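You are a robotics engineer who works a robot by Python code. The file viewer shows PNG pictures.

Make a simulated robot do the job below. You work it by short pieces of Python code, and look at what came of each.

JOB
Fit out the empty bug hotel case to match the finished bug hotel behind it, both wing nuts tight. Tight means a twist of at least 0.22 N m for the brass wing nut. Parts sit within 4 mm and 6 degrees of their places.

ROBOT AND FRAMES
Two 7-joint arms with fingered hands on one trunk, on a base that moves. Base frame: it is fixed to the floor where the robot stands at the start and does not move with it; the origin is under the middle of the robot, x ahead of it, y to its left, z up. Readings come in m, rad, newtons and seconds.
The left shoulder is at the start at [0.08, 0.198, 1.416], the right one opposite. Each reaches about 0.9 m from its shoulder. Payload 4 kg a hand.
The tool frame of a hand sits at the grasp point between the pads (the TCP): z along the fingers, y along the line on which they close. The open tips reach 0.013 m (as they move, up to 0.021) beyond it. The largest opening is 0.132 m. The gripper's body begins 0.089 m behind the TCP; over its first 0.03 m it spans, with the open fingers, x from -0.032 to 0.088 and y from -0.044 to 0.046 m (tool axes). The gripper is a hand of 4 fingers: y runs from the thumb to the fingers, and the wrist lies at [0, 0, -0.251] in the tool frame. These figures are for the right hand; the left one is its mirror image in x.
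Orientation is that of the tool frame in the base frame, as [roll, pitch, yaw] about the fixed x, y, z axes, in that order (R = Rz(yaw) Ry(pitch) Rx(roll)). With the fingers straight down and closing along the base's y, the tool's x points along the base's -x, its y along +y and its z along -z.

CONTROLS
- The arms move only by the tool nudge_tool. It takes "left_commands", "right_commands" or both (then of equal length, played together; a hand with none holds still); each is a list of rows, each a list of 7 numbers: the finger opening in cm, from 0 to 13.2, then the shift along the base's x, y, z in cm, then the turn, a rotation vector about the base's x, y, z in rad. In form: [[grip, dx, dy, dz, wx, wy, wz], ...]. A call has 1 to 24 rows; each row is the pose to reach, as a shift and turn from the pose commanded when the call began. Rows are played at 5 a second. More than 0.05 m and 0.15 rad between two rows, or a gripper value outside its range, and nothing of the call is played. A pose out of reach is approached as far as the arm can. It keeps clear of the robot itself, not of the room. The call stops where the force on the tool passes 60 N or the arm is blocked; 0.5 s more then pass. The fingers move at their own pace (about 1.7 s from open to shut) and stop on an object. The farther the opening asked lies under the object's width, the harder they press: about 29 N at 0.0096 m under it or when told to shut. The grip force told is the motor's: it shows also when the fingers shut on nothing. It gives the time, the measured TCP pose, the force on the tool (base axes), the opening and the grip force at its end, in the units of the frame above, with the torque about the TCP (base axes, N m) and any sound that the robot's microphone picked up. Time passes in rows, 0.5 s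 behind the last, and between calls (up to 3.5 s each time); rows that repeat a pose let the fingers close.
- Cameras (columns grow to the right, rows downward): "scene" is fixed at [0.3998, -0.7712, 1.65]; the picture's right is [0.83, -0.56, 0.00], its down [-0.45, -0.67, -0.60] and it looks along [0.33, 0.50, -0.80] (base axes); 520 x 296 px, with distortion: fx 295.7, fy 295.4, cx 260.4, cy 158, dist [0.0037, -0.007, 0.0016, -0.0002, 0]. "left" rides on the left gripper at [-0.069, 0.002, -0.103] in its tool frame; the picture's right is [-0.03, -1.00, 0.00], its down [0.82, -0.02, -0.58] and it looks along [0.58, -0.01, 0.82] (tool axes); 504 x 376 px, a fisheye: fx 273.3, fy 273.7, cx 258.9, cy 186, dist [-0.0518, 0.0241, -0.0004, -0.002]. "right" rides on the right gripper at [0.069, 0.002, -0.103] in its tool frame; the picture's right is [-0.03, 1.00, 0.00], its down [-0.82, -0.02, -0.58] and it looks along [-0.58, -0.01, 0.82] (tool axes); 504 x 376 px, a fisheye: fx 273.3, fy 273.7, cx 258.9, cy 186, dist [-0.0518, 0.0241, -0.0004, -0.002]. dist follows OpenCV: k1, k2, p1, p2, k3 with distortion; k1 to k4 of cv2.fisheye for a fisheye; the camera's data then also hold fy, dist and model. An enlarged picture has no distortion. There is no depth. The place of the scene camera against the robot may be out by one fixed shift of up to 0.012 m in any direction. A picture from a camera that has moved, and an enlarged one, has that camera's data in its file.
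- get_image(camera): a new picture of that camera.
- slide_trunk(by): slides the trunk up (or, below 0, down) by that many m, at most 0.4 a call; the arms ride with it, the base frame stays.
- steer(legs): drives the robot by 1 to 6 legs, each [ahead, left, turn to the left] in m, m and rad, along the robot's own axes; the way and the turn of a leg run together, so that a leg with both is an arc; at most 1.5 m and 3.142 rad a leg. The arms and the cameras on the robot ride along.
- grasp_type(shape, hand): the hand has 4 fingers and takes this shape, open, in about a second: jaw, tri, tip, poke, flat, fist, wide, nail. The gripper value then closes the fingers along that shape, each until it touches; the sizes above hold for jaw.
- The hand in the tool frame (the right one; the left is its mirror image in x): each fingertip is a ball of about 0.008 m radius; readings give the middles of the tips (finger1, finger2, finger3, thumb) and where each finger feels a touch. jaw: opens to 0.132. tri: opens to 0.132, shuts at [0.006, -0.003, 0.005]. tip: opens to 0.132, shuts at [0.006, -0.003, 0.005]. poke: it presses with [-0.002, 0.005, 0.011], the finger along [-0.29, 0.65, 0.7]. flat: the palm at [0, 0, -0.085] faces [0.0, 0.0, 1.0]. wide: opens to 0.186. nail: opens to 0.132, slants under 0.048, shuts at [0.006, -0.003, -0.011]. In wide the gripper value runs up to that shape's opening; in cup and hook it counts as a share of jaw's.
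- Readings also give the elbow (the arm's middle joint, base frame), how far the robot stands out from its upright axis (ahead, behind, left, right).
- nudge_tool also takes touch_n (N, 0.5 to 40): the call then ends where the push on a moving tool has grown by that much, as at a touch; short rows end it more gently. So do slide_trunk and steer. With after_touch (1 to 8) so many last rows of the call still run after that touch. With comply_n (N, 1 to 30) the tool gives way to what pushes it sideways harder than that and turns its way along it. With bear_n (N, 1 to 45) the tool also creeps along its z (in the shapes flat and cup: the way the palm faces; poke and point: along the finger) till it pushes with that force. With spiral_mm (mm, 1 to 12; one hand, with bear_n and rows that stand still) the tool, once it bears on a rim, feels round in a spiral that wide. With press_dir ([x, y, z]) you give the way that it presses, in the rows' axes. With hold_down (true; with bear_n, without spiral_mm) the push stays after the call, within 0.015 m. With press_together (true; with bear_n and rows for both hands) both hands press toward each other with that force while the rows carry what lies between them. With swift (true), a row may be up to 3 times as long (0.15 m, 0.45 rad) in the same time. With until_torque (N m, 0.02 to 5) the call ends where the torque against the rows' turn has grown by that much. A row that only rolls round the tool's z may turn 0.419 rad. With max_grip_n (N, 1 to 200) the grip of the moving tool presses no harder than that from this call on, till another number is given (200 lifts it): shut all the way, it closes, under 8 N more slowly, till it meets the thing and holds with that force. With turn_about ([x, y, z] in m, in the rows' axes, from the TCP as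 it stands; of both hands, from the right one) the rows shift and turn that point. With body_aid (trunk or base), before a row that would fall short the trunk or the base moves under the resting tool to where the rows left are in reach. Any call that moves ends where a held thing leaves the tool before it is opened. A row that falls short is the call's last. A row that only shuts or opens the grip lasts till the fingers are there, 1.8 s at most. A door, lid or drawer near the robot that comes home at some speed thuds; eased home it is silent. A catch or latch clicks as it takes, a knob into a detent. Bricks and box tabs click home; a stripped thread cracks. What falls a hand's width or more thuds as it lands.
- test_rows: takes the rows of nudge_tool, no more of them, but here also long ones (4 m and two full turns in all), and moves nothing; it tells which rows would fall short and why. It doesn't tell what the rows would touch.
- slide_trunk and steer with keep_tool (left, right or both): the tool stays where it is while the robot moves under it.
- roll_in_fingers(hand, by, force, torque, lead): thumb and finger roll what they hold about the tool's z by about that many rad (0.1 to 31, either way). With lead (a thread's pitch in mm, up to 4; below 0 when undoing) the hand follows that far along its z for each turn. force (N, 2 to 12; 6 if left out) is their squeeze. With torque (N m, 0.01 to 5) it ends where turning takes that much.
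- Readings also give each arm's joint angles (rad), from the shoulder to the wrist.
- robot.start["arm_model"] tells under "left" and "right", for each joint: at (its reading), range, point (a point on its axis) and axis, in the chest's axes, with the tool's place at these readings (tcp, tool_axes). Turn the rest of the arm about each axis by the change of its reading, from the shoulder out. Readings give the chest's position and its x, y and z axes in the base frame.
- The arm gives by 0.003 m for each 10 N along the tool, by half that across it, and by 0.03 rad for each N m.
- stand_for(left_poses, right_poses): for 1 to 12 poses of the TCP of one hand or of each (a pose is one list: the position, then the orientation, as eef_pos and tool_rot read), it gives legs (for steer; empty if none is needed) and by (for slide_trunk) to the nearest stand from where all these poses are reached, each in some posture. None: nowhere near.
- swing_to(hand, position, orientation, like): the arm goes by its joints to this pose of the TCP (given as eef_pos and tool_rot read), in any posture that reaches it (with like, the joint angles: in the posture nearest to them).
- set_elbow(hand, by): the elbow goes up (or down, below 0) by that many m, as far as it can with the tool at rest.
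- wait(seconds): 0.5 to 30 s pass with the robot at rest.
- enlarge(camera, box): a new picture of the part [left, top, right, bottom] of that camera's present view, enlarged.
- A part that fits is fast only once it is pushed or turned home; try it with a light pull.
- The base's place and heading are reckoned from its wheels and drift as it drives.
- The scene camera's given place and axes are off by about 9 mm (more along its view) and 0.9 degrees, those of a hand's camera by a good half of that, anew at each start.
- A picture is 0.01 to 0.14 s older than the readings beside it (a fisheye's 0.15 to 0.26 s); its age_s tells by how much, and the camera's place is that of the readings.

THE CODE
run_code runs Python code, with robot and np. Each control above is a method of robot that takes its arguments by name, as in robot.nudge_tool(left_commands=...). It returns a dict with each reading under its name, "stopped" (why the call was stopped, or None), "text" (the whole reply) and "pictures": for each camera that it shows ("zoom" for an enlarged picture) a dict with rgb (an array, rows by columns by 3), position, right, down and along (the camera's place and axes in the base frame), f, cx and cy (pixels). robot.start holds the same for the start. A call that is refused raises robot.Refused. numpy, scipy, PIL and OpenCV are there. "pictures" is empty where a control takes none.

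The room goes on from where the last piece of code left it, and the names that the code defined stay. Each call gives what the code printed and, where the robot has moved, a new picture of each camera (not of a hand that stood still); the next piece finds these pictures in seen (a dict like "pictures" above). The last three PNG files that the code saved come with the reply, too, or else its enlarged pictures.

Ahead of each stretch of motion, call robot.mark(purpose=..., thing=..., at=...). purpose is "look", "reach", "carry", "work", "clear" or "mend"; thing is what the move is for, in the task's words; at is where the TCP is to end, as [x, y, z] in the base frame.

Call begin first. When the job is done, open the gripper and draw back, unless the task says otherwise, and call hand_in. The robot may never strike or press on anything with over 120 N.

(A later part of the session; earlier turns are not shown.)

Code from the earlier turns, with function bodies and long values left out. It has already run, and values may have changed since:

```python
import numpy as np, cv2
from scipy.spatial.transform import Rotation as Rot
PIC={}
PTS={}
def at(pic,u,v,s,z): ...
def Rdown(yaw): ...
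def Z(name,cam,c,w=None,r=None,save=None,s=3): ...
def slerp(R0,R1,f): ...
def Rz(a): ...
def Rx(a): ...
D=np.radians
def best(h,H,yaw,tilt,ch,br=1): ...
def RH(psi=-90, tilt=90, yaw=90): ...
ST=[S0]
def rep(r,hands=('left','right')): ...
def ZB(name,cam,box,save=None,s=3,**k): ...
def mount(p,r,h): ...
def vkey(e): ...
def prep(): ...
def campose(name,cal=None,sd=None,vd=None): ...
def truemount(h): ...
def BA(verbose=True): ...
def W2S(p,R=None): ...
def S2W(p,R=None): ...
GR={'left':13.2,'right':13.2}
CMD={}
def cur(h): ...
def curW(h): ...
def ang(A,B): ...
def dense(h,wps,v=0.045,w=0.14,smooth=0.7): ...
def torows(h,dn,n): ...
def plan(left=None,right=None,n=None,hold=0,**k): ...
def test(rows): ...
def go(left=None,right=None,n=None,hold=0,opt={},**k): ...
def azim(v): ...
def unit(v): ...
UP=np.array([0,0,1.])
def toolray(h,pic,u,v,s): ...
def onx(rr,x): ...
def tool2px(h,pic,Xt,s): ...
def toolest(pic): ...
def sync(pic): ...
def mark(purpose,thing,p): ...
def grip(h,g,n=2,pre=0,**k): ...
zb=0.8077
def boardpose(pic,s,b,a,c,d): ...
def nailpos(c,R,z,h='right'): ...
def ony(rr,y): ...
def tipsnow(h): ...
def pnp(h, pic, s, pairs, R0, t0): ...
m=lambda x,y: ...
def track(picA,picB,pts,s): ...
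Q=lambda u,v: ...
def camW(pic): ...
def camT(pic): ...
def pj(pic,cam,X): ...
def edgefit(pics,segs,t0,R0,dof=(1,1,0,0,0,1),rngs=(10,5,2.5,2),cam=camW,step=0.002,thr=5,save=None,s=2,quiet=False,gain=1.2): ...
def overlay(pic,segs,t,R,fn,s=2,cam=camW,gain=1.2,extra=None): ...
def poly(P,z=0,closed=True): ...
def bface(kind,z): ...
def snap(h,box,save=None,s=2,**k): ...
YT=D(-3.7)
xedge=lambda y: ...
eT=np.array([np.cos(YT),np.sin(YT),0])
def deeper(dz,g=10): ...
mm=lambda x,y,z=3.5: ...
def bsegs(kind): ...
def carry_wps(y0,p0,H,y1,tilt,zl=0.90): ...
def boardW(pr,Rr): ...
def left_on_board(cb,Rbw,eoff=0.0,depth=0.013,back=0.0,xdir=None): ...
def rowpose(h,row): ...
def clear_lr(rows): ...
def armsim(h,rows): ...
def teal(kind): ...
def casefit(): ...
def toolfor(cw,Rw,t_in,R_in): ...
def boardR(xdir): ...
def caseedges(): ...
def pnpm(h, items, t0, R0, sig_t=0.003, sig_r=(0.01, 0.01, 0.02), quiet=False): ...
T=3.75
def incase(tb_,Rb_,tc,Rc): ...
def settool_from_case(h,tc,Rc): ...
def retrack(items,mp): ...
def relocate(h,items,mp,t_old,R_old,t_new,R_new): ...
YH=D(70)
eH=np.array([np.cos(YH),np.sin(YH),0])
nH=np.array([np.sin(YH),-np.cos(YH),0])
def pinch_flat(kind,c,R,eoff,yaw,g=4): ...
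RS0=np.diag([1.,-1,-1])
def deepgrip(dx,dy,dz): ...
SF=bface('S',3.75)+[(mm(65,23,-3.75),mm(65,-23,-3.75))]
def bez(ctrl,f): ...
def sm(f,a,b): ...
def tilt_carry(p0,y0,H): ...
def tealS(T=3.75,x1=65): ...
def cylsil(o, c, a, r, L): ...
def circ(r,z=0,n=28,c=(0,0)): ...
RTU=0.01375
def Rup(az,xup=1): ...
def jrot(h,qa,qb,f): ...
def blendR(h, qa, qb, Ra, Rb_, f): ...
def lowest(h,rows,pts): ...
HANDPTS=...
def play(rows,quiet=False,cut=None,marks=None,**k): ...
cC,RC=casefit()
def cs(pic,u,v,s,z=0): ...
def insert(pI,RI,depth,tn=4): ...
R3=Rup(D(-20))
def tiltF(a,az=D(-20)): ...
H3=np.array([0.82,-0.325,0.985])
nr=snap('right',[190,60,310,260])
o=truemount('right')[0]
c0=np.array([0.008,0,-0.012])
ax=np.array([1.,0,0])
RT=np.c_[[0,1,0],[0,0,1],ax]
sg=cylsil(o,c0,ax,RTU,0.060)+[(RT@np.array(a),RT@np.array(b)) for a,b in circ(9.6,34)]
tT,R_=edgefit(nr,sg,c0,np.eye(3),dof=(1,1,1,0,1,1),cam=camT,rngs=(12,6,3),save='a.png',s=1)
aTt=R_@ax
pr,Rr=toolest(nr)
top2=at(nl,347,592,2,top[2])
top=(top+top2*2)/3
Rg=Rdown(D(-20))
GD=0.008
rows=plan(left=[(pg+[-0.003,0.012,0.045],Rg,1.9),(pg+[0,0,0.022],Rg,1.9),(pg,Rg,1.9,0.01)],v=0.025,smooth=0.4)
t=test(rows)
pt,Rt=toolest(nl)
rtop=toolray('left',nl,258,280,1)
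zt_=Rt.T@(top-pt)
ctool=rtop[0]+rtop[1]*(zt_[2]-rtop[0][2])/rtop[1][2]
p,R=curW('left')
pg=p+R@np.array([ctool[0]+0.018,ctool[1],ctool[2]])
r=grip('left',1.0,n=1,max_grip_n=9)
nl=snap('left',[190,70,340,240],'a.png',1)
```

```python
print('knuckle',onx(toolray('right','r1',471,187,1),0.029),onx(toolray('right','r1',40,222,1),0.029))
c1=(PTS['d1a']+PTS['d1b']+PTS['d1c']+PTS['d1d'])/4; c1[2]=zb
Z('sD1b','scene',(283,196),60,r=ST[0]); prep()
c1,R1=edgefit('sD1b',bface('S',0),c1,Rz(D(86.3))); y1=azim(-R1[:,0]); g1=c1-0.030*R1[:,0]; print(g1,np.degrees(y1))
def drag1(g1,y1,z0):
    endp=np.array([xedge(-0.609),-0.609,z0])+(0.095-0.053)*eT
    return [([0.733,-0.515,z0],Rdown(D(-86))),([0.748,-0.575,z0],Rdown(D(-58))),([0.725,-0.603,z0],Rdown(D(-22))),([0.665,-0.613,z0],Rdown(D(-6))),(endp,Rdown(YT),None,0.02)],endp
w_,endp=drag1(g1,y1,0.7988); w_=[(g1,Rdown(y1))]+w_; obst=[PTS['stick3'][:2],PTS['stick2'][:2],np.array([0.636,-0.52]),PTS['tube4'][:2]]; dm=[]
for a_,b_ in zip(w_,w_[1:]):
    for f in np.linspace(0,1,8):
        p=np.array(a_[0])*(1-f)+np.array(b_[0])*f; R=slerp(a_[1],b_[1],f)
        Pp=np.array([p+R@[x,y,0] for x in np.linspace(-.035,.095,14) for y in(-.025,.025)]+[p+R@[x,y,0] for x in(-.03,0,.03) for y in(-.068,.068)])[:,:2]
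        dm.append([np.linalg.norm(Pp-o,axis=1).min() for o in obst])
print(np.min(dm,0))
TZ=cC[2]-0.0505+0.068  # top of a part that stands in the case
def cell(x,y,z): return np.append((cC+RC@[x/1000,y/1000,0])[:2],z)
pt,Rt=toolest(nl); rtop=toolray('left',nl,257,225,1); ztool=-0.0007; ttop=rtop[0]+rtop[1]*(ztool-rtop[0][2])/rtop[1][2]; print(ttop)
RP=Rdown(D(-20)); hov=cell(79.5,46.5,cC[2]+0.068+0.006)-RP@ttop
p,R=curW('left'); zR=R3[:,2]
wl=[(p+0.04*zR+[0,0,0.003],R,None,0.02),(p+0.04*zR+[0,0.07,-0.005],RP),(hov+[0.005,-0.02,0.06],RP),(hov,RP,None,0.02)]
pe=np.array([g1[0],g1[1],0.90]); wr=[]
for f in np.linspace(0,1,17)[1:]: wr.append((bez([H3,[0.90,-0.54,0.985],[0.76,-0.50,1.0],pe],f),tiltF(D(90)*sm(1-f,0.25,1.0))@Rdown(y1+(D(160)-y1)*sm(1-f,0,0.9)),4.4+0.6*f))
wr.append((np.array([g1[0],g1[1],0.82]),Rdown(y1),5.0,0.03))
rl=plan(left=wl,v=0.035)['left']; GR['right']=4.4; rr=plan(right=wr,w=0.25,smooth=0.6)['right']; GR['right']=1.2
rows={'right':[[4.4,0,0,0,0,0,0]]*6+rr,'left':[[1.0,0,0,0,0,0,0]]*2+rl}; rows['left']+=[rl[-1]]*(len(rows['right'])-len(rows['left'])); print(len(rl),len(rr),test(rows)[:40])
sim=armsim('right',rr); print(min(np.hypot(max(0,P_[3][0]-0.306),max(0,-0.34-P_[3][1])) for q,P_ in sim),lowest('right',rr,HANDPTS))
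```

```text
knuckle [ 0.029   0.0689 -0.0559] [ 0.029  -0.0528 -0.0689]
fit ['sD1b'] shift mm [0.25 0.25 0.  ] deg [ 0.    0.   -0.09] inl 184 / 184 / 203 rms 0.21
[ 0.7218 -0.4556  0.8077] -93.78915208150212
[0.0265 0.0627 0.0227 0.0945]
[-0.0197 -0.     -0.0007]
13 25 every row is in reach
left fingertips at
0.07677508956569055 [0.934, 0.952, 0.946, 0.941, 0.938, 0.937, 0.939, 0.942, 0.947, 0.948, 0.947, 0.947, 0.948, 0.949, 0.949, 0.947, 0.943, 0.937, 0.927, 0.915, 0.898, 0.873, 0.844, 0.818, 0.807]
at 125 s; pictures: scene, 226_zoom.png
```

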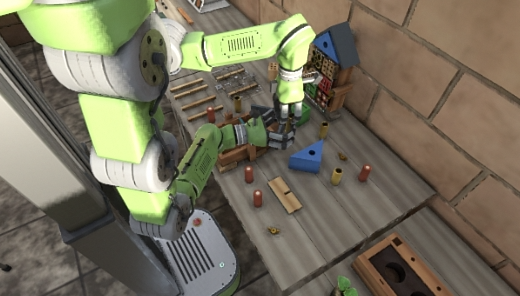

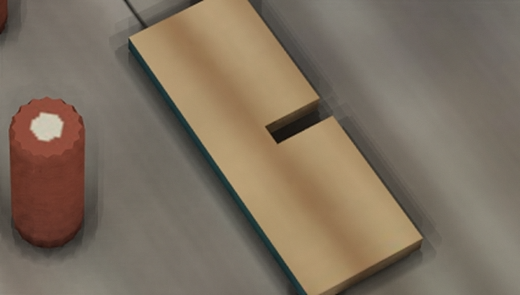

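```python
rows={'left':[[1.0,0,0,0,0,0,0]]*2+rl}; rows['right']=[[4.4,0,0,0,0,0,0]]*len(rows['left'])
mark('carry','tube',hov-[0,0,0.056]); r=play(rows); print(r['left_touch'])
nl=snap('left',[150,20,380,250]); pt,Rt=toolest(nl)
def tube_in(h,pic,top0,r=RTU,hole=9.6,save=None):
    o=truemount(h)[0]; sg=cylsil(o,top0+[0,0,0.034],UP,r,0.062); sg=[(np.array(a)+[0,0,0.034],np.array(b)+[0,0,0.034]) for a,b in sg]
    sg=[(a+(b-a)*0.45,b) for a,b in sg]+circ(hole)
    return sg
sg=tube_in('left',nl,ttop); overlay(nl,caseedges(),cC,RC,'a.png',2,extra=[(circ(9.6)+circ(13.75,68),pt+Rt@ttop,Rt)])
Z('sC4','scene',(246,120),70,r=ST[0]); prep(); overlay('sC4',caseedges(),cC,RC,'b.png',2,extra=[(circ(13.75)+circ(13.75,68),pt+Rt@ttop,Rt)])
```

```text
left meas-cmd mm [ 0.7 -0.4  0.8] deg [0.14 0.13 0.18]
right meas-cmd mm [-0.9 -2.7  0. ] deg [ 0.25  0.3  -0.21]
t 129.9 stopped: None
left [ 0.7886 -0.1104  0.9322] rpy [179.9  -0.2 160.3] F [0.4, -0.2, 0.0] T [0.01, 0.04, -0.01] w 0.0197 gf 8.9 q [-0.28 -0.46  1.3   0.86  2.42  2.1  -2.35]
right [ 0.8228 -0.3281  0.985 ] rpy [-159.3  -89.6  -40.8] F [-1.1, 0.3, 0.4] T [-0.02, 0.02, 0.02] w 0.0435 gf 0.1 q [-0.77 -0.3   0.    1.65  1.1   1.34 -0.14]
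["left joints allow a turn about the tool's z of: [0.698, -5.585]", "right joints allow a turn about the tool's z of: [3.142, -2.793]", 'stops so far: 1']
[[-0.0181, 0.0148, 0.0048], None, None, [-0.0192, -0.0124, 0.0052]]
at 130 s; pictures: scene, right, left, a.png, b.png
```

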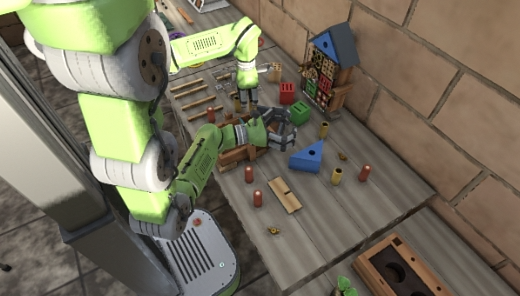

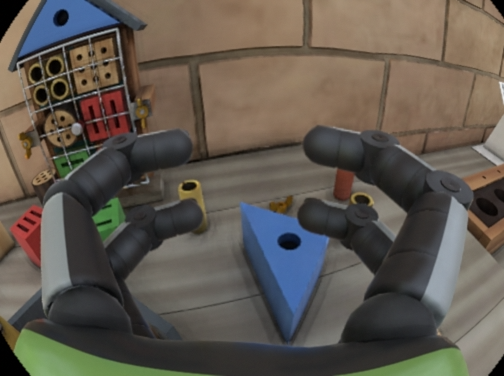

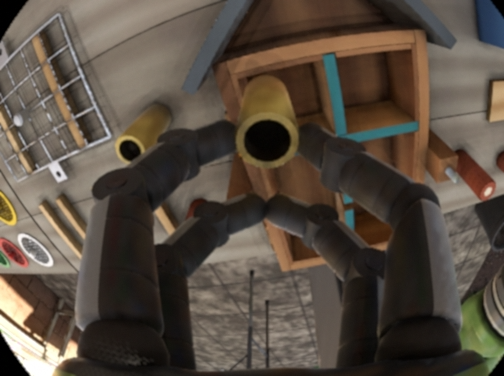

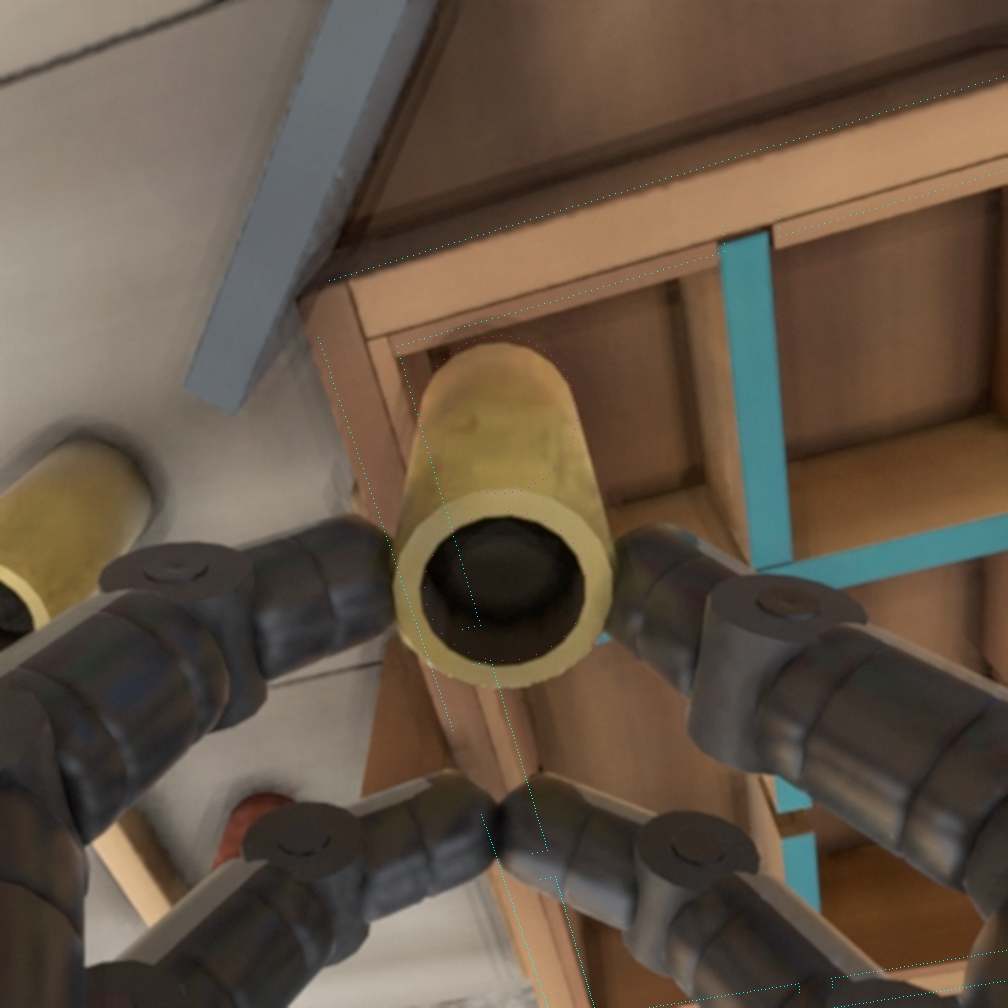

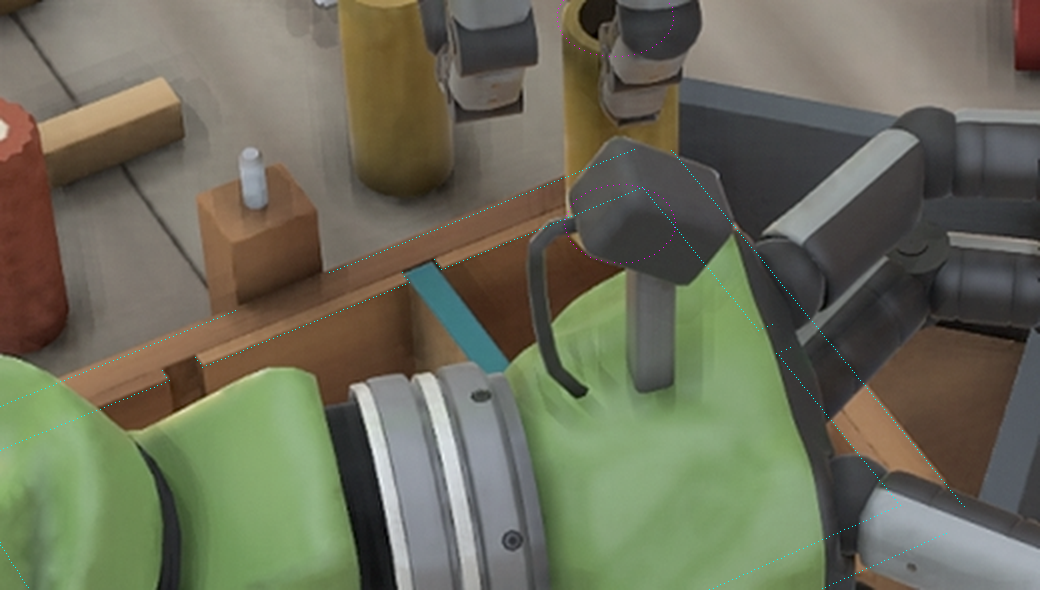

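```python
def roofedges():
    s=[]
    for sy in(-1,1): s+=[(mm(197.3,0,11.5),mm(101.7,sy*95.7,11.5)),(mm(184.6,0,11.5),mm(95.3,sy*89.3,11.5)),(mm(101.7,sy*95.7,11.5),mm(95.3,sy*89.3,11.5))]
    return s
CE=caseedges()+roofedges()
def locate(pic,segs=None,save=None,s=2,rngs=(7,4,2.5,2),dof=(1,1,1,0,0,1)):
    h=PIC[pic]['cam']; c,R=edgefit(pic,segs or CE,cC,RC,dof=dof,rngs=rngs,save=save,s=s,step=0.002)
    pt,Rt=toolest(pic); dR=RC@R.T; p2=cC+dR@(pt-c); R2=dR@Rt; CMD[h]=W2S(p2,R2); return p2,R2
p2,R2=locate(nl,save='a.png'); 
sg=[(a,b) for a,b in circ(9.6)]+[(a,b) for a,b in circ(13.3,67) if a[0]<-0.004 and b[0]<-0.004]
ttop,Rtu=edgefit(nl,sg,ttop,np.eye(3),dof=(1,1,0,1,1,0),cam=camT,rngs=(5,3,2))
for z in(0,0.068): print(RC.T@(p2+R2@(ttop+Rtu@[0,0,z])-cC)*1000)
```

```text
fit ['l45'] shift mm [-0.69  1.36  0.96] deg [ 0.    0.   -0.05] inl 168 / 258 / 892 rms 0.46
fit ['l45'] shift mm [0.36 0.36 0.  ] deg [ 0.03 -0.03  0.  ] inl 24 / 38 / 38 rms 0.44
[80.9653 46.3174 74.3081]
[80.7811 46.4228  6.3084]
at 130 s; pictures: a.png
```

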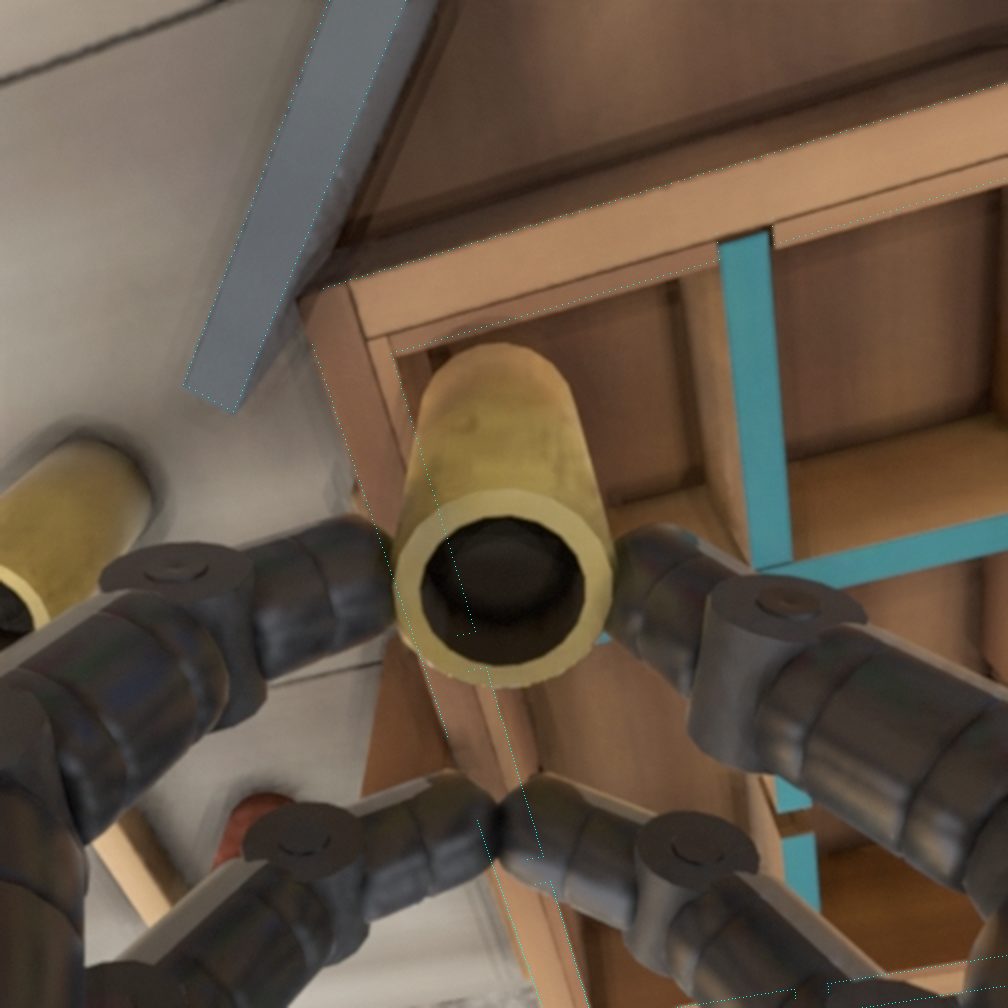

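```python
def tcp_for(c,R,tin): return np.array(c)-R@tin
R=curW('left')[1]
r=go(left=[(tcp_for(cell(79.4,46.2,TZ+0.052),R,ttop),R,None,0.003),(tcp_for(cell(79.4,46.2,TZ+0.042),R,ttop),R,None,0.004),(tcp_for(cell(80.8,47.8,TZ+0.008),R,ttop),R,None,0.005),(tcp_for(cell(80.8,47.8,TZ-0.004),R,ttop),R,None,0.003)],smooth=0,opt=dict(touch_n=2.5))
print('top z',(curW('left')[0]+R@ttop)[2],TZ,r.get('left_touch'))
```

```text
left meas-cmd mm [-1.2  2.5  4.5] deg [ 0.01 -0.04 -0.07]
t 133.6 stopped: stopped in row 15 (left hand): the force on the tool changed by as much as was asked; the commanded pose now lies on the row's line, as far along as the tool got
left [ 0.7882 -0.1068  0.8755] rpy [179.9  -0.2 160.3] F [0.2, -0.4, 0.7] T [-0.01, 0.0, -0.02] w 0.0197 gf 8.5 q [-0.28 -0.39  1.13  0.84  2.52  1.92 -2.26]
["left joints allow a turn about the tool's z of: [0.698, -5.411]", 'stops so far: 1', "stopped in row 15 (left hand): the force on the tool changed by as much as was asked; the commanded pose now lies on the row's line, as far along as the tool got"]
top z 0.8761311972437942 0.8756148996483164 [[-0.0173, 0.0143, 0.0049], None, None, [-0.019, -0.0128, 0.0053]]
at 134 s; pictures: scene, left
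```

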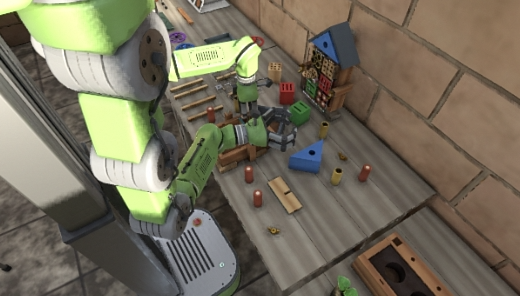

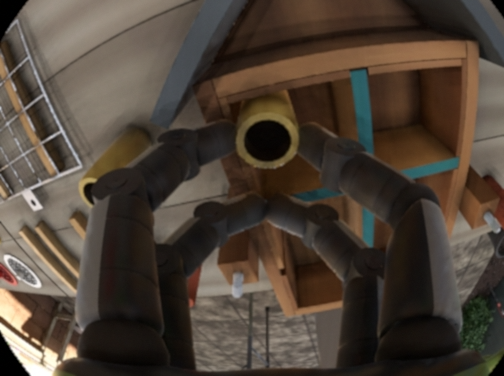

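```python
H2=np.array([0.805,-0.28,0.99]); LW=H2+0.085*eH-0.011*nH+[0,0,0.085]
def mastd(h,rows):
    ch=ST[0]['chest position']; return round(float(min(np.hypot(max(0,P_[3][0]-(ch[0]-0.038)),max(0,abs(P_[3][1]-ch[1])-0.136)) for q,P_ in armsim(h,rows))),3)
def handsep(rows):
    out=[]
    for a_,b_ in zip(rows['left'],rows['right']):
        (p1,R1_),(p2_,R2_)=rowpose('left',a_),rowpose('right',b_); zs=np.linspace(0,-0.26,8)
        A=np.array([p1+R1_@[0,0,z] for z in zs]+[p1+R1_@[-.045,0,-.11]]); B=np.array([p2_+R2_@[0,0,z] for z in zs]+[p2_+R2_@[.045,0,-.11]])
        out.append(int(1000*np.linalg.norm(A[:,None]-B[None],axis=2).min()))
    return out
def both(rl,rr,dl=0,dr=0):
    rl=[[GR['left'],0,0,0,0,0,0]]*dl+rl; rr=[[GR['right'],0,0,0,0,0,0]]*dr+rr; n=max(len(rl),len(rr))
    return {'left':rl+[rl[-1]]*(n-len(rl)),'right':rr+[rr[-1]]*(n-len(rr))}
wr=[]
for f in np.linspace(0,1,17)[1:]: wr.append((bez([H3,[0.92,-0.52,0.985],[0.78,-0.52,1.0],pe],f),tiltF(D(90)*sm(1-f,0.3,1.0))@Rdown(y1+(D(160)-y1)*sm(1-f,0,0.95)),4.4+0.6*f))
wr.append((np.array([g1[0],g1[1],0.82]),Rdown(y1),5.0,0.035))
rr=plan(right=wr,w=0.27,smooth=0.6)['right']
p,R=curW('left'); GR['left']=3.6
rl=[[3.6,0,0,0,0,0,0]]*3+plan(left=[(p+[0,0,0.04],R,3.6,0.02),(p+[0.01,-0.005,0.10],Rdown(D(10)),3.0),(LW,Rdown(YH),2.6)],v=0.03,smooth=0.5,n=16)['left']; GR['left']=1.0
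rows=both(rl,rr); t=test(rows); print(len(rr),t[:30],mastd('right',rr),handsep(rows))
if t.startswith('every') and mastd('right',rr)>0.082 and min(handsep(rows))>140 and len(rr)<=24:
    mark('reach','short divider',[g1[0],g1[1],0.7985]); r=play(rows,swift=True)
```

```text
23 every row is in reach
left fin 0.085 [204, 230, 254, 272, 288, 300, 311, 320, 330, 338, 340, 339, 337, 334, 319, 300, 280, 262, 250, 248, 257, 270, 277]
left meas-cmd mm [ 1.3 -2.9 -1.8] deg [ 0.02  0.21 -0.2 ]
right meas-cmd mm [-0.8 -1.   0.1] deg [-0.17  0.1  -0.05]
t 139.2 stopped: None
left [ 0.8285 -0.1997  1.0732] rpy [ 179.8   -0.1 -110.1] F [0.3, 0.0, -0.5] T [0.0, -0.01, -0.01] w 0.0253 gf 0.0 q [-0.45 -0.1   1.38  0.71  2.05  2.64 -1.  ]
right [ 0.725  -0.4573  0.8201] rpy [-179.9    0.2   86.3] F [0.2, 0.2, 0.3] T [0.0, -0.01, 0.0] w 0.0499 gf 0.1 q [ 0.18 -0.1  -0.02  1.8   2.44  2.06  2.33]
["left joints allow a turn about the tool's z of: [2.094, -4.189]", "right joints allow a turn about the tool's z of: [0.524, -5.236]", 'stops so far: 1']
at 139 s; pictures: scene, right, left
```

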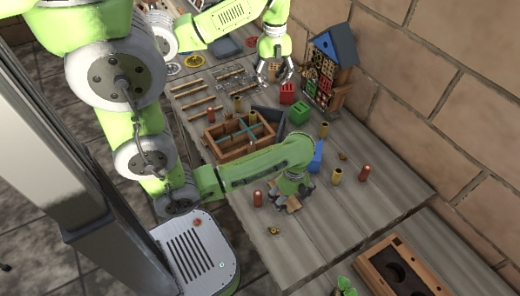

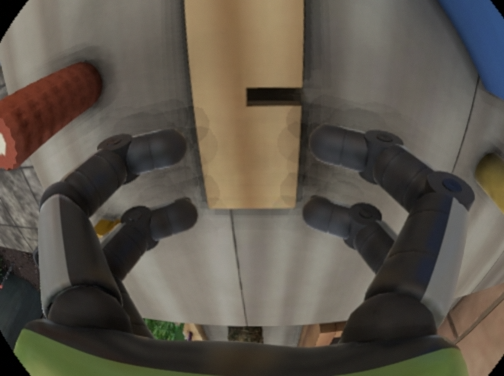

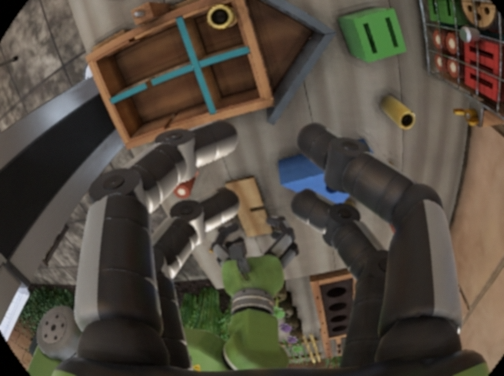

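```python
c1,R1,gp,y=pinch_flat('S',c1,R1,-0.030,y1)
if ST[0].get('right_touch') and all(ST[0]['right_touch']):
    w_,endp=drag1(gp,y,curW('right')[0][2]+0.0002); rows=plan(right=w_,v=0.025,w=0.13); t=test(rows); print(len(rows['right']),t[:30],mastd('right',rows['right']))
    if t.startswith('every'):
        mark('carry','short divider',endp); r=play(rows); print(r.get('right_touch'))
        n=snap('right',[130,0,380,250]); tb,Rb=edgefit(n,bface('S',3.75),np.array([0.030,0,-0.005]),RS0,dof=(1,1,1,0,0,1),cam=camT,rngs=(8,4,2),save='a.png',s=1)
        pt,Rt=toolest(n); cw=pt+Rt@tb; print(tb,cw,'COM inside',cw[0]-xedge(cw[1]))
```

```text
fit ['r46'] shift mm [-1.7  -0.05  0.  ] deg [ 0.    0.   -0.02] inl 148 / 148 / 203 rms 0.31
correction [-0.8  0.9]
stopped in row 9 (right hand): the force on the tool changed by as much as was asked; the commanded pose now lies on the row's line, as far along as the tool got
stopped in row 9 (right hand): the force on the tool changed by as much as was asked; the commanded pose now lies on the row's line, as far along as the tool got [0.7239, -0.4569, 0.8005] [-0.1, 0.1, 1.1] [[0.0171, 0.0275, -0.0036], None, [-0.0205, -0.0278, -0.0013], None]
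t 142.2 stopped: None
right [ 0.7253 -0.4563  0.7985] rpy [179.8  -0.1  86.3] F [-0.1, -0.6, 0.5] T [-0.02, 0.01, -0.01] w 0.049 gf 4.0 q [ 0.19 -0.08 -0.05  1.74  2.51  1.95  2.38]
["right joints allow a turn about the tool's z of: [0.524, -5.411]", 'stops so far: 1']
[[0.018, 0.0252, -0.0084], [-0.0183, 0.0249, -0.0084], [-0.0184, -0.0251, -0.0081], [0.018, -0.0244, -0.0101]] [[0.0177, 0.0318, -0.0103], [-0.0183, 0.0305, -0.0096], [-0.018, -0.0308, -0.0098], [0.018, -0.0314, -0.0096]]
19 every row is in reach
right fi 0.102
right meas-cmd mm [-1.1 -0.9  1.4] deg [ 0.03 -0.12  0.1 ]
t 146.5 stopped: None
right [ 0.5935 -0.6136  0.8001] rpy [180.    0.1 176.5] F [0.4, 0.6, 1.7] T [0.06, -0.01, -0.05] w 0.0485 gf 3.6 q [ 0.9  -0.23  0.05  1.77  2.51  1.94  0.1 ]
["right joints allow a turn about the tool's z of: [2.793, -3.142]", 'stops so far: 1']
[[0.018, 0.0256, -0.007], [-0.0178, 0.0247, -0.0065], [-0.0182, -0.0245, -0.0103], [0.0186, -0.0258, -0.0102]]
fit ['r47'] shift mm [ 0.27  0.3  -1.2 ] deg [0.   0.   0.37] inl 135 / 146 / 203 rms 0.29
[ 0.0303  0.0003 -0.0062] [ 0.5588 -0.6107  0.8054] COM inside 0.010553963354460683
at 146 s; pictures: scene, right, a.png
```

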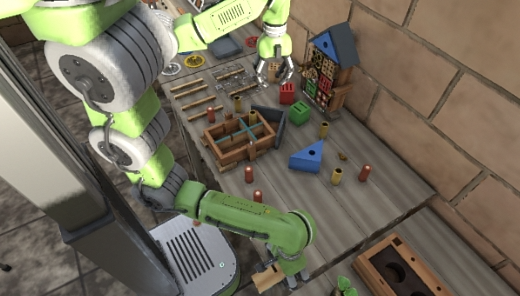

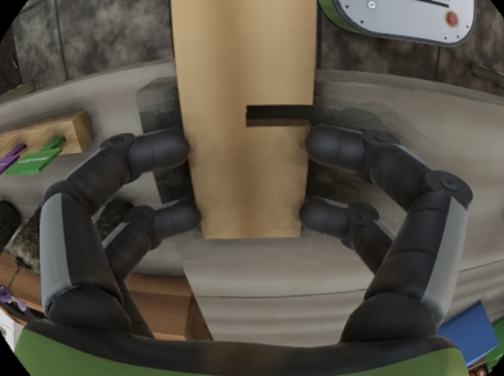

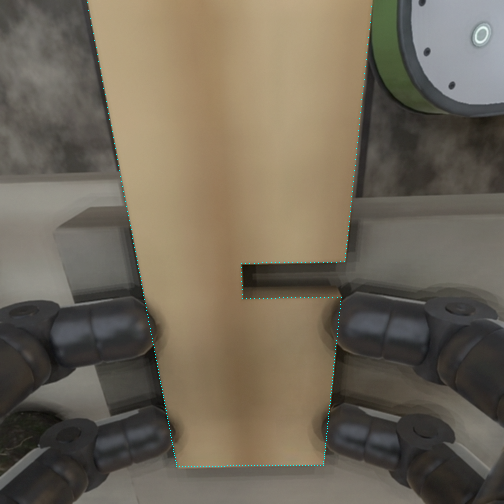

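```python
Rw=Rt@Rb; CMD['right']=W2S(pt,Rt); gp=cw+Rw[:,0]*0.039; Rg=Rdown(azim(-Rw[:,0])); gp[2]=0.803
mark('reach','short divider',[gp[0],gp[1],0.795])
r=go(right=[(pt+[0,0,0.001],Rt,5.2,0.0008),(pt+[-0.004,0,0.015],Rt,5.2,0.012),(gp+[0.006,0,0.013],Rg,5.2),(gp,Rg,5.2,0.007)],v=0.025,smooth=0.4)
n=snap('right',[140,60,380,345]); pt,Rt=toolest(n)
tb,Rb=edgefit(n,SF,Rt.T@(cw-pt),Rt.T@Rw,dof=(1,1,1,0,0,1),cam=camT,rngs=(4,3,2),save='a.png',s=1); print(tb,tb+Rb@mm(39,0,0),'TCP from edge',pt[0]-xedge(pt[1]))
```

```text
right meas-cmd mm [ 1.4  0.8 -0.4] deg [ 0.04  0.11 -0.19]
t 148.6 stopped: None
right [ 0.5256 -0.6083  0.8026] rpy [180.   -0.1 176. ] F [0.1, 0.2, 0.5] T [-0.02, -0.04, -0.01] w 0.0514 gf 0.0 q [ 1.12 -0.36  0.07  1.88  2.52  1.92 -0.1 ]
["right joints allow a turn about the tool's z of: [2.967, -2.793]", 'stops so far: 1']
fit ['r48'] shift mm [1.2  0.63 0.32] deg [ 0.    0.   -0.34] inl 215 / 222 / 226 rms 0.25
[-0.0372 -0.0003 -0.0025] [ 0.0018 -0.0007 -0.0025] TCP from edge -0.027921716959790177
at 149 s; pictures: scene, right, a.png
```

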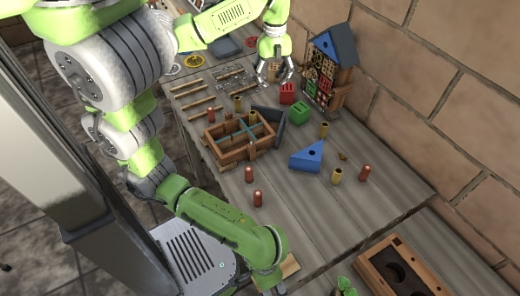

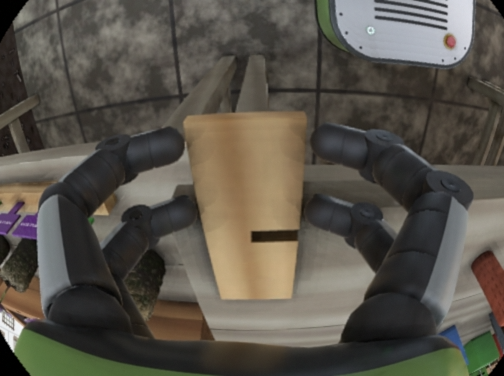

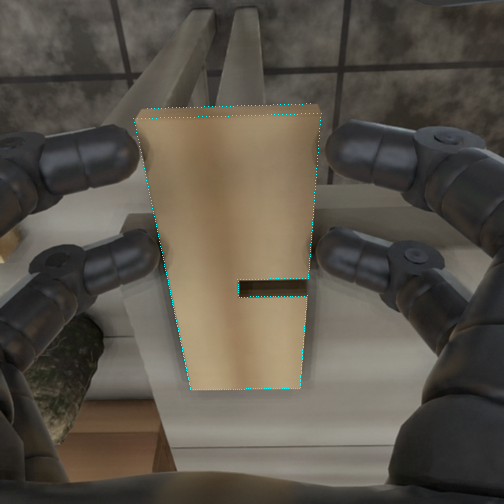

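```python
r=robot.nudge_tool(right_commands=[[5.2,-0.05,-0.04,-0.25,0,0,0],[5.2,-0.1,-0.06,-0.55,0,0,0],[5.2,-0.1,-0.06,-0.72,0,0,0],[5.2,-0.1,-0.06,-0.72,0,0,0],[3.6,-0.1,-0.06,-0.72,0,0,0]],max_grip_n=7); GR['right']=3.6; CMD.pop('right',None); rep(r,['right']); print(r.get('right_touch'),r['right_fingertips'])
tch=np.array([t if t else [9,9,9] for t in r.get('right_touch') or [None]*4]); ft=np.array(r['right_fingertips'])
if np.abs(tch[:,2]-ft[:,2]).mean()<0.0018:
    mark('carry','short divider',H2)
    r=robot.nudge_tool(right_commands=[[3.6,x,0,z,0,0,0] for x,z in((0,0.3),(0,0.9),(0.4,1.6),(1.0,2.0))],max_grip_n=10); rep(r,['right']); print(r.get('right_touch'))
n=snap('right',[140,60,380,345])
tb,Rb=edgefit(n,SF,np.array([-0.0382,0,-0.011]),RS0,dof=(1,)*6,cam=camT,rngs=(4,3,2),save='a.png',s=1); print(tb,[tb+Rb@mm(x,y,0) for x in(57,21) for y in(25,-25)])
```

```text
t 150.6 stopped: None
right [ 0.5251 -0.6096  0.7933] rpy [180.   -0.1 176. ] F [0.3, 0.0, -0.8] T [-0.01, 0.02, -0.02] w 0.0484 gf 6.6 q [ 1.12 -0.35  0.06  1.85  2.54  1.88 -0.09]
["right joints allow a turn about the tool's z of: [2.967, -2.793]", 'stops so far: 1']
[[0.0175, 0.0242, -0.0098], [-0.0179, 0.0251, -0.0097], [-0.0177, -0.0247, -0.0095], [0.0176, -0.0252, -0.0092]] [[0.0182, 0.0298, -0.009], [-0.018, 0.0303, -0.0098], [-0.0175, -0.0314, -0.0092], [0.0176, -0.0319, -0.0094]]
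t 151.9 stopped: None
right [ 0.5331 -0.6073  0.814 ] rpy [-179.9   -0.2  176. ] F [0.0, 0.3, -0.1] T [0.0, 0.01, 0.01] w 0.0471 gf 10.1 q [ 1.09 -0.37  0.09  1.9   2.49  1.98 -0.09]
["right joints allow a turn about the tool's z of: [2.967, -2.793]", 'stops so far: 1']
[[0.0177, 0.0247, -0.0094], [-0.0182, 0.0247, -0.0099], [-0.0174, -0.025, -0.0099], [0.0174, -0.0249, -0.009]]
fit ['r49'] shift mm [-0.78 -0.06 -0.71] deg [-0.81  0.41 -0.18] inl 221 / 226 / 226 rms 0.3
[-0.039  -0.0001 -0.0117] [array([ 0.0179, -0.0252, -0.0118]), array([ 0.0181,  0.0248, -0.0125]), array([-0.0181, -0.0251, -0.0115]), array([-0.0179,  0.0249, -0.0122])]
at 152 s; pictures: scene, right, a.png
```

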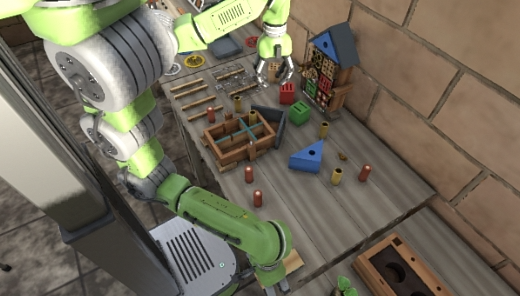

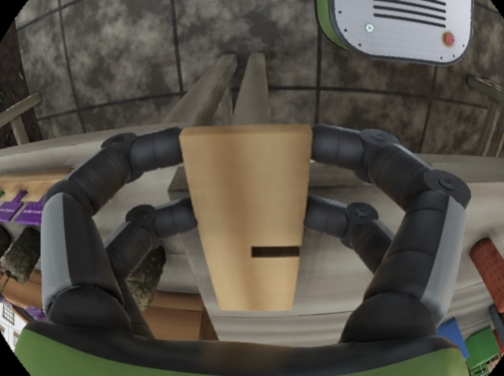

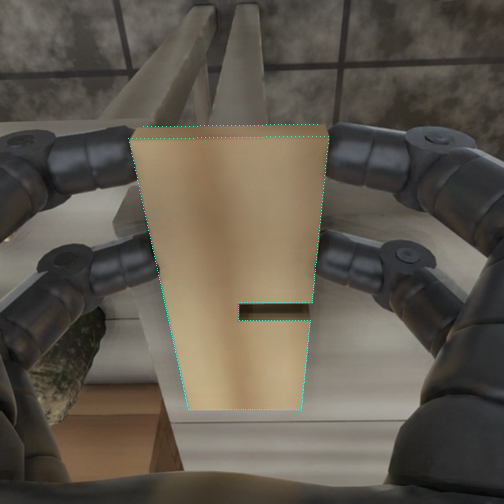

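```python
p0,R0=curW('right'); rows=plan(right=tilt_carry(p0,azim(-R0[:,0]),H2),w=0.15); t=test(rows); print(len(rows['right']),t[:30],mastd('right',rows['right']))
if t.startswith('every'):
    r=play(rows); print(r.get('right_touch'))
    nr=snap('right',[140,60,380,345]); tb,Rb=edgefit(nr,SF,tb,Rb,dof=(1,)*6,cam=camT,rngs=(3,2,2)); print(tb)
    nl=snap('left',[170,60,350,260]); cb,Rbw=boardW(*toolest(nr)); overlay(nl,teal('S'),cb,Rbw,'b.png',2)
```

```text
19 every row is in reach
right fi 0.082
right meas-cmd mm [ 0.9 -1.6  0.1] deg [0.03 0.25 0.43]
t 156.2 stopped: None
right [ 0.8095 -0.2821  0.9901] rpy [ -90.2   -0.1 -109.4] F [-0.7, 0.8, -0.1] T [0.0, 0.01, 0.01] w 0.0432 gf 9.8 q [-0.93 -0.21 -0.05  1.66  1.08  1.52  1.31]
["right joints allow a turn about the tool's z of: [1.571, -4.189]", 'stops so far: 1']
[[0.0186, 0.0246, -0.01], [-0.0172, 0.025, -0.0105], [-0.0173, -0.0247, -0.0099], [0.0178, -0.0251, -0.0095]]
fit ['r50'] shift mm [0.05 0.16 0.56] deg [0.67 0.37 0.02] inl 197 / 217 / 226 rms 0.33
[-0.0389  0.0001 -0.0112]
at 156 s; pictures: scene, right, b.png
```

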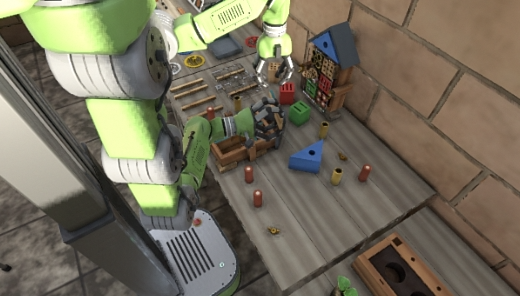

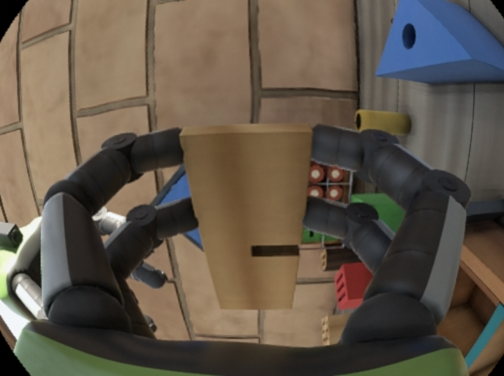

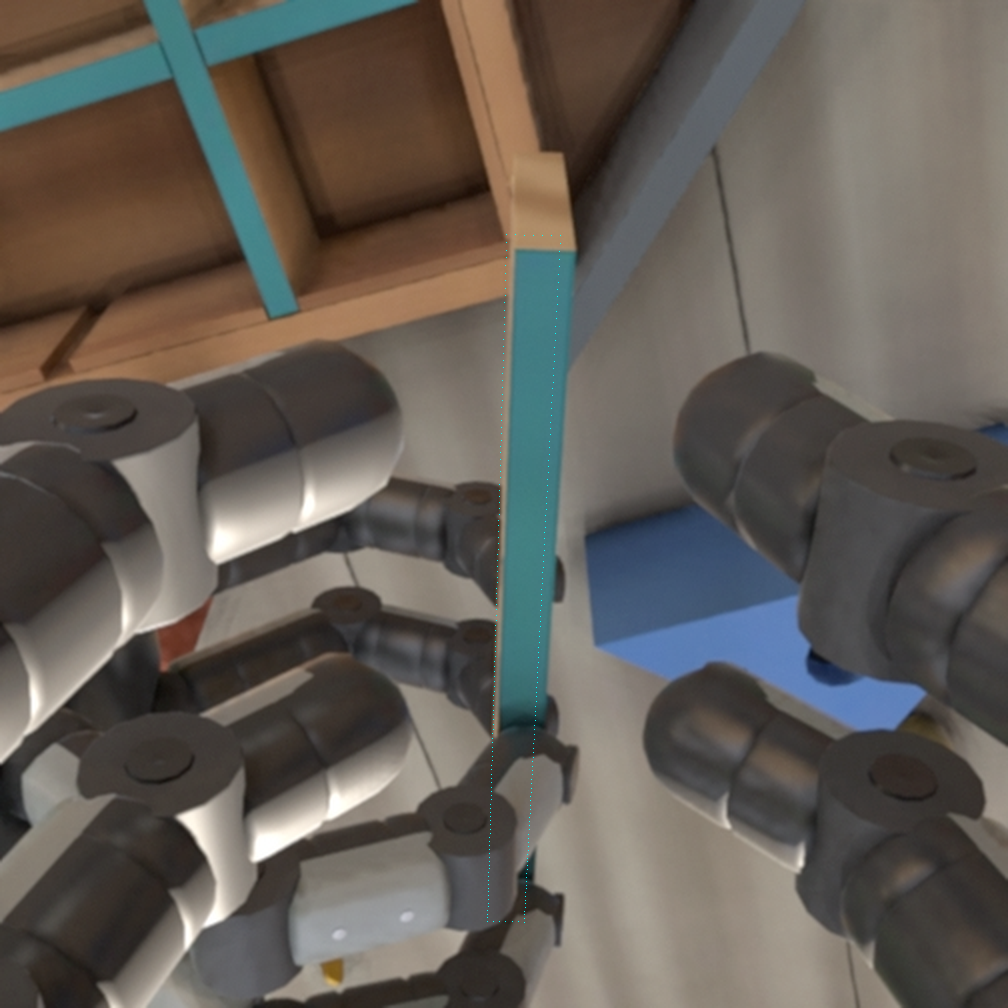

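```python
pt,Rt=toolest(nl); t_,R_=Rt.T@(cb-pt),Rt.T@Rbw
t_,R_=pnpm('left',[((-65,25,T),nl,516,249,2),((-65,25,-T),nl,576,251,2),((-65,-25,T),nl,515,152,2),((-65,-25,-T),nl,563,153,2)],t_,R_,sig_t=0.002,sig_r=(.005,.004,.005))
t_,R_=edgefit(nl,tealS(x1=10),t_,R_,dof=(0,1,0,0,0,1),cam=camT,rngs=(3,2))
cb,Rbw=pt+Rt@t_,Rt@R_; CMD['left']=W2S(pt,Rt)
pg,Rg=left_on_board(cb,Rbw,eoff=-0.032,depth=0.014,xdir=Rt[:,0]); print(Rt.T@(pg-pt),np.degrees(Rot.from_matrix(Rt.T@Rg).as_rotvec()))
rows=plan(left=[(pg-Rg[:,2]*0.03,Rg,2.3),(pg,Rg,2.0,0.012)],v=0.02,smooth=0.5); t=test(rows); print(t[:30])
if t.startswith('every'):
    mark('reach','short divider',pg); r=play(rows,quiet=True)
    if not r['stopped']: r=grip('left',0.0,n=2,max_grip_n=18); print(r['right_force'],r.get('right_touch'))
# finger model and obstacles, for choosing hand headings
def finger_spheres(x,sy,yt,idle=False):
    dz=-0.004 if idle else 0; tip=np.array([x,sy*yt,0.005+dz]); dip=np.array([x,sy*(yt+np.interp(yt,[.008,.022,.04],[.014,.011,.007])),-0.018+dz*0.5]); pip=np.array([x,sy*(0.046+0.55*(yt-0.022)),-0.046]); mcp=np.array([x,sy*0.035,-0.09])
    out=[(tip,.0072),(tip+[.004,0,.0085],.002),(tip+[-.004,0,.0085],.002)]
    for a,b,r0,r1 in((tip,dip,.0072,.009),(dip,pip,.009,.011),(pip,mcp,.011,.012)):
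        out+=[(a+(b-a)*f,r0+(r1-r0)*f) for f in(.25,.5,.75,1)]
    return out
def hand_spheres(yt,pair=None):
    S=[]
    for x in(-.018,.018):
        for sy in(-1,1): S+=finger_spheres(x,sy,yt) if pair is None or x*pair>0 else finger_spheres(x,sy,.007,True)+finger_spheres(x,sy,yt)
    return np.array([s[0] for s in S]),np.array([s[1] for s in S])
def sd_box(P,c,R,half):
    q=np.abs((P-c)@R)-half; return np.linalg.norm(np.maximum(q,0),axis=1)+np.minimum(q.max(1),0)
def sd_cyl(P,c,r,ztop):
    a=np.linalg.norm(P[:,:2]-c[:2],axis=1)-r; b=P[:,2]-ztop; return np.hypot(np.maximum(a,0),np.maximum(b,0))+np.minimum(np.maximum(a,b),0)
def cbox(x,y,hx,hy,ztop,yaw=0): return lambda P:sd_box(P,cell(x,y,cC[2]+ztop/1000-0.05),RC@Rz(yaw),np.array([hx/1000,hy/1000,0.05]))
def ccyl(x,y,r,ztop=17.5): return lambda P:sd_cyl(P,cell(x,y,0),r/1000,cC[2]+ztop/1000)
OB={'rim':cbox(0,0,108,75,0),'postL':cbox(0,85.5,11.5,10.5,20),'postR':cbox(0,-85.5,11.5,10.5,20),'studL':ccyl(0,85.5,3,37),'studR':ccyl(0,-85.5,3,37),
    'roofL':cbox(144.8,46.2,4.5,66,11.5,D(45)),'roofR':cbox(144.8,-46.2,4.5,66,11.5,D(-45)),'t3':ccyl(80.8,47.8,13.75)}
def clearance(p,R,S,ob,skip=()):
    P=p+S[0]@R.T; d={k:(f(P)-S[1]).min() for k,f in ob.items() if k not in skip}; k=min(d,key=d.get); return d[k],k
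def yawtable(x,y,pair,r=13.75,gd=0.006,dz=0,ob=None):
    out={}
    for yw in range(-180,180,5):
        R=Rdown(D(yw)); p=cell(x,y,TZ+dz-gd+0.005)-R@[0.018*pair,0,0]
        out[yw]=min(clearance(p,R,hand_spheres(r/1000+e,pair),ob or OB,('rim',))[0] for e in(0.0055,0.0095))*1000
    return out
def good(tab,thr): 
    ks=[k for k,v in tab.items() if v>=thr]; rs=[]
    for k in ks:
        if rs and k-rs[-1][1]==5: rs[-1][1]=k
        else: rs.append([k,k])
    return rs
ob_=dict(OB)
for nm,(x,y),pair in(('B',(-51.4,-47.4),1),('A',(-80.4,-47.4),1),('C',(-80.4,-18.4),-1),('D',(-51.4,-18.4),1),('t1',(51.4,47.4),-1),('t4',(80.4,18.4),1),('t2',(51.4,18.4),1)):
    tab=yawtable(x,y,pair,ob=ob_); b=max(tab.values()); print(nm,round(b,1),good(tab,min(b-0.5,1.5))); ob_[nm]=ccyl(x,y,13.6)
```

```text
shift [ 1.52 -1.65 -1.22] [0.08 0.03 0.03] res [0.17 0.11 0.12 0.2 ]
fit ['l51'] shift mm [0.   0.42 0.  ] deg [0.   0.   0.29] inl 75 / 77 / 77 rms 0.48
[ 0.015  -0.0015  0.067 ] [-0.179   0.1251  0.4726]
every row is in reach
left fin
t 159.2 stopped: None
left [ 0.8246 -0.2148  1.0071] rpy [ 179.8    0.1 -110.6] F [0.2, -0.2, 0.9] T [0.03, -0.02, 0.06] w 0.0021 gf 18.5 q [-0.48 -0.07  1.12  0.85  2.2   2.44 -0.82]
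["left joints allow a turn about the tool's z of: [2.443, -4.189]", 'stops so far: 1']
tips [[-0.018, 0.01, 0.0045], [0.0178, 0.0087, 0.0047], [0.0183, -0.0084, 0.0049], [-0.0179, -0.0082, 0.0042]] touch [[-0.0175, 0.0053, 0.0048], [0.0181, 0.0039, 0.0048], [0.0195, -0.0042, 0.0048], [-0.018, -0.003, 0.0054]]
[-1.0, -0.1, 0.5] [[0.0183, 0.0242, -0.0099], [-0.0191, 0.0248, -0.0107], [-0.018, -0.0251, -0.0094], [0.0169, -0.0251, -0.0102]]
B 44.4 [[-180, -95], [-60, -20], [15, 175]]
A 13.6 [[-180, -145], [140, 175]]
C 11.6 [[-105, -55]]
D -1.3 [[40, 40]]
t1 6.8 [[-40, -20], [15, 35]]
t4 11.5 [[-105, -55]]
t2 -1.3 [[-140, -140]]
at 159 s; pictures: scene, left
```

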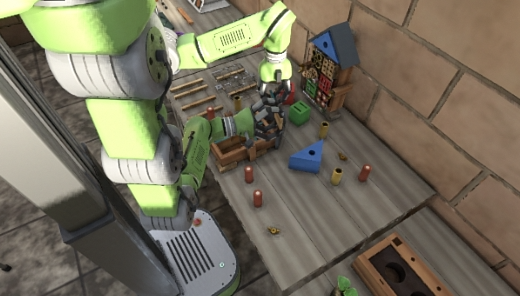

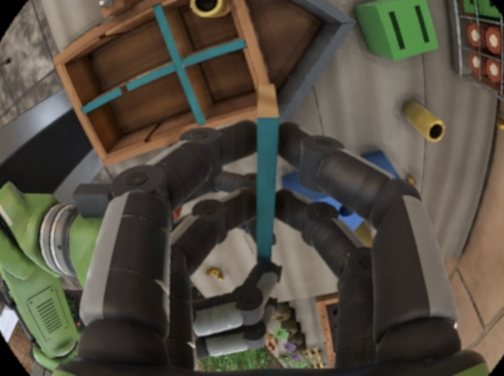

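```python
nl=snap('left',[200,60,330,290]); nr=snap('right',[140,60,380,345]); tb,Rb=edgefit(nr,SF,tb,Rb,dof=(1,)*6,cam=camT,rngs=(3,2,2))
pt,Rt=toolest(nl); cb,Rbw=boardW(*toolest(nr)); tl,Rl_=np.array([0.032,0.0005,0.016]),Rt.T@Rbw
tl,Rl_=edgefit(nl,tealS(x1=10),tl,Rl_,dof=(0,1,0,0,0,1),cam=camT,rngs=(5,3,2)); print(tl)
def pinch_tcp(c,yaw,pair,z): R=Rdown(yaw); p=np.array([c[0],c[1],z])-R@[0.018*pair,0,0]; return p,R
YS=D(25); ph,Rh=pinch_tcp(PTS['stick3'],YS,1,0.92)
p,R=curW('right'); p1=p-0.055*eH
wr=[(p-0.0012*eH,R,6.4,0.001),(p1,R,6.4,0.025)]
for f in np.linspace(0,1,11)[1:]: wr.append((bez([p1,[0.83,-0.47,0.99],[0.72,-0.43,0.98],ph],f),Rdown(YH+(YS-YH)*sm(f,0,1))@Rx(D(90)*sm(1-f,0.15,1.0)),6.4+5*f))
pI,RI=toolfor(cC+RC@[-0.0328,0,0.025+0.005],boardR(-RC[:,1]),tl,Rl_)
rr=plan(right=wr,w=0.15,smooth=0.5)['right']; rl=plan(left=[(pI+[0.015,-0.005,0.07],RI),(pI+[0,0,0.04],RI),(pI,RI,None,0.02)],v=0.035)['left']
rows=both(rl,rr,dl=len(rr)-len(rl)+2); t=test(rows); print(len(rows['left']),t[:30],mastd('right',rr),mastd('left',rl),handsep(rows))
if t.startswith('every') and mastd('right',rr)>0.08 and min(handsep(rows)[8:])>140 and len(rows['left'])<=24:
    mark('carry','short divider',pI-[0,0,0.055]); r=play(rows)
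    nl=snap('left',[110,20,420,330]); p2,R2=locate(nl); overlay(nl,CE,cC,RC,'a.png',2,cam=lambda pic:(p2+R2@truemount('left')[0],R2@truemount('left')[1]),extra=[(tealS(),p2+R2@tl,R2@Rl_)])
```

```text
fit ['r53'] shift mm [ 0.09 -0.13 -0.66] deg [ 0.38 -0.63  0.25] inl 171 / 200 / 226 rms 0.38
fit ['l52'] shift mm [ 0.   -0.52  0.  ] deg [0.   0.   0.11] inl 38 / 55 / 77 rms 0.31
[ 0.032 -0.     0.016]
19 every row is in reach
left fin 0.08 0.126 [70, 78, 100, 127, 153, 171, 181, 189, 193, 197, 199, 198, 209, 236, 267, 279, 276, 276, 276]
at 159 s; pictures: scene, 261_zoom.png, 262_zoom.png
```

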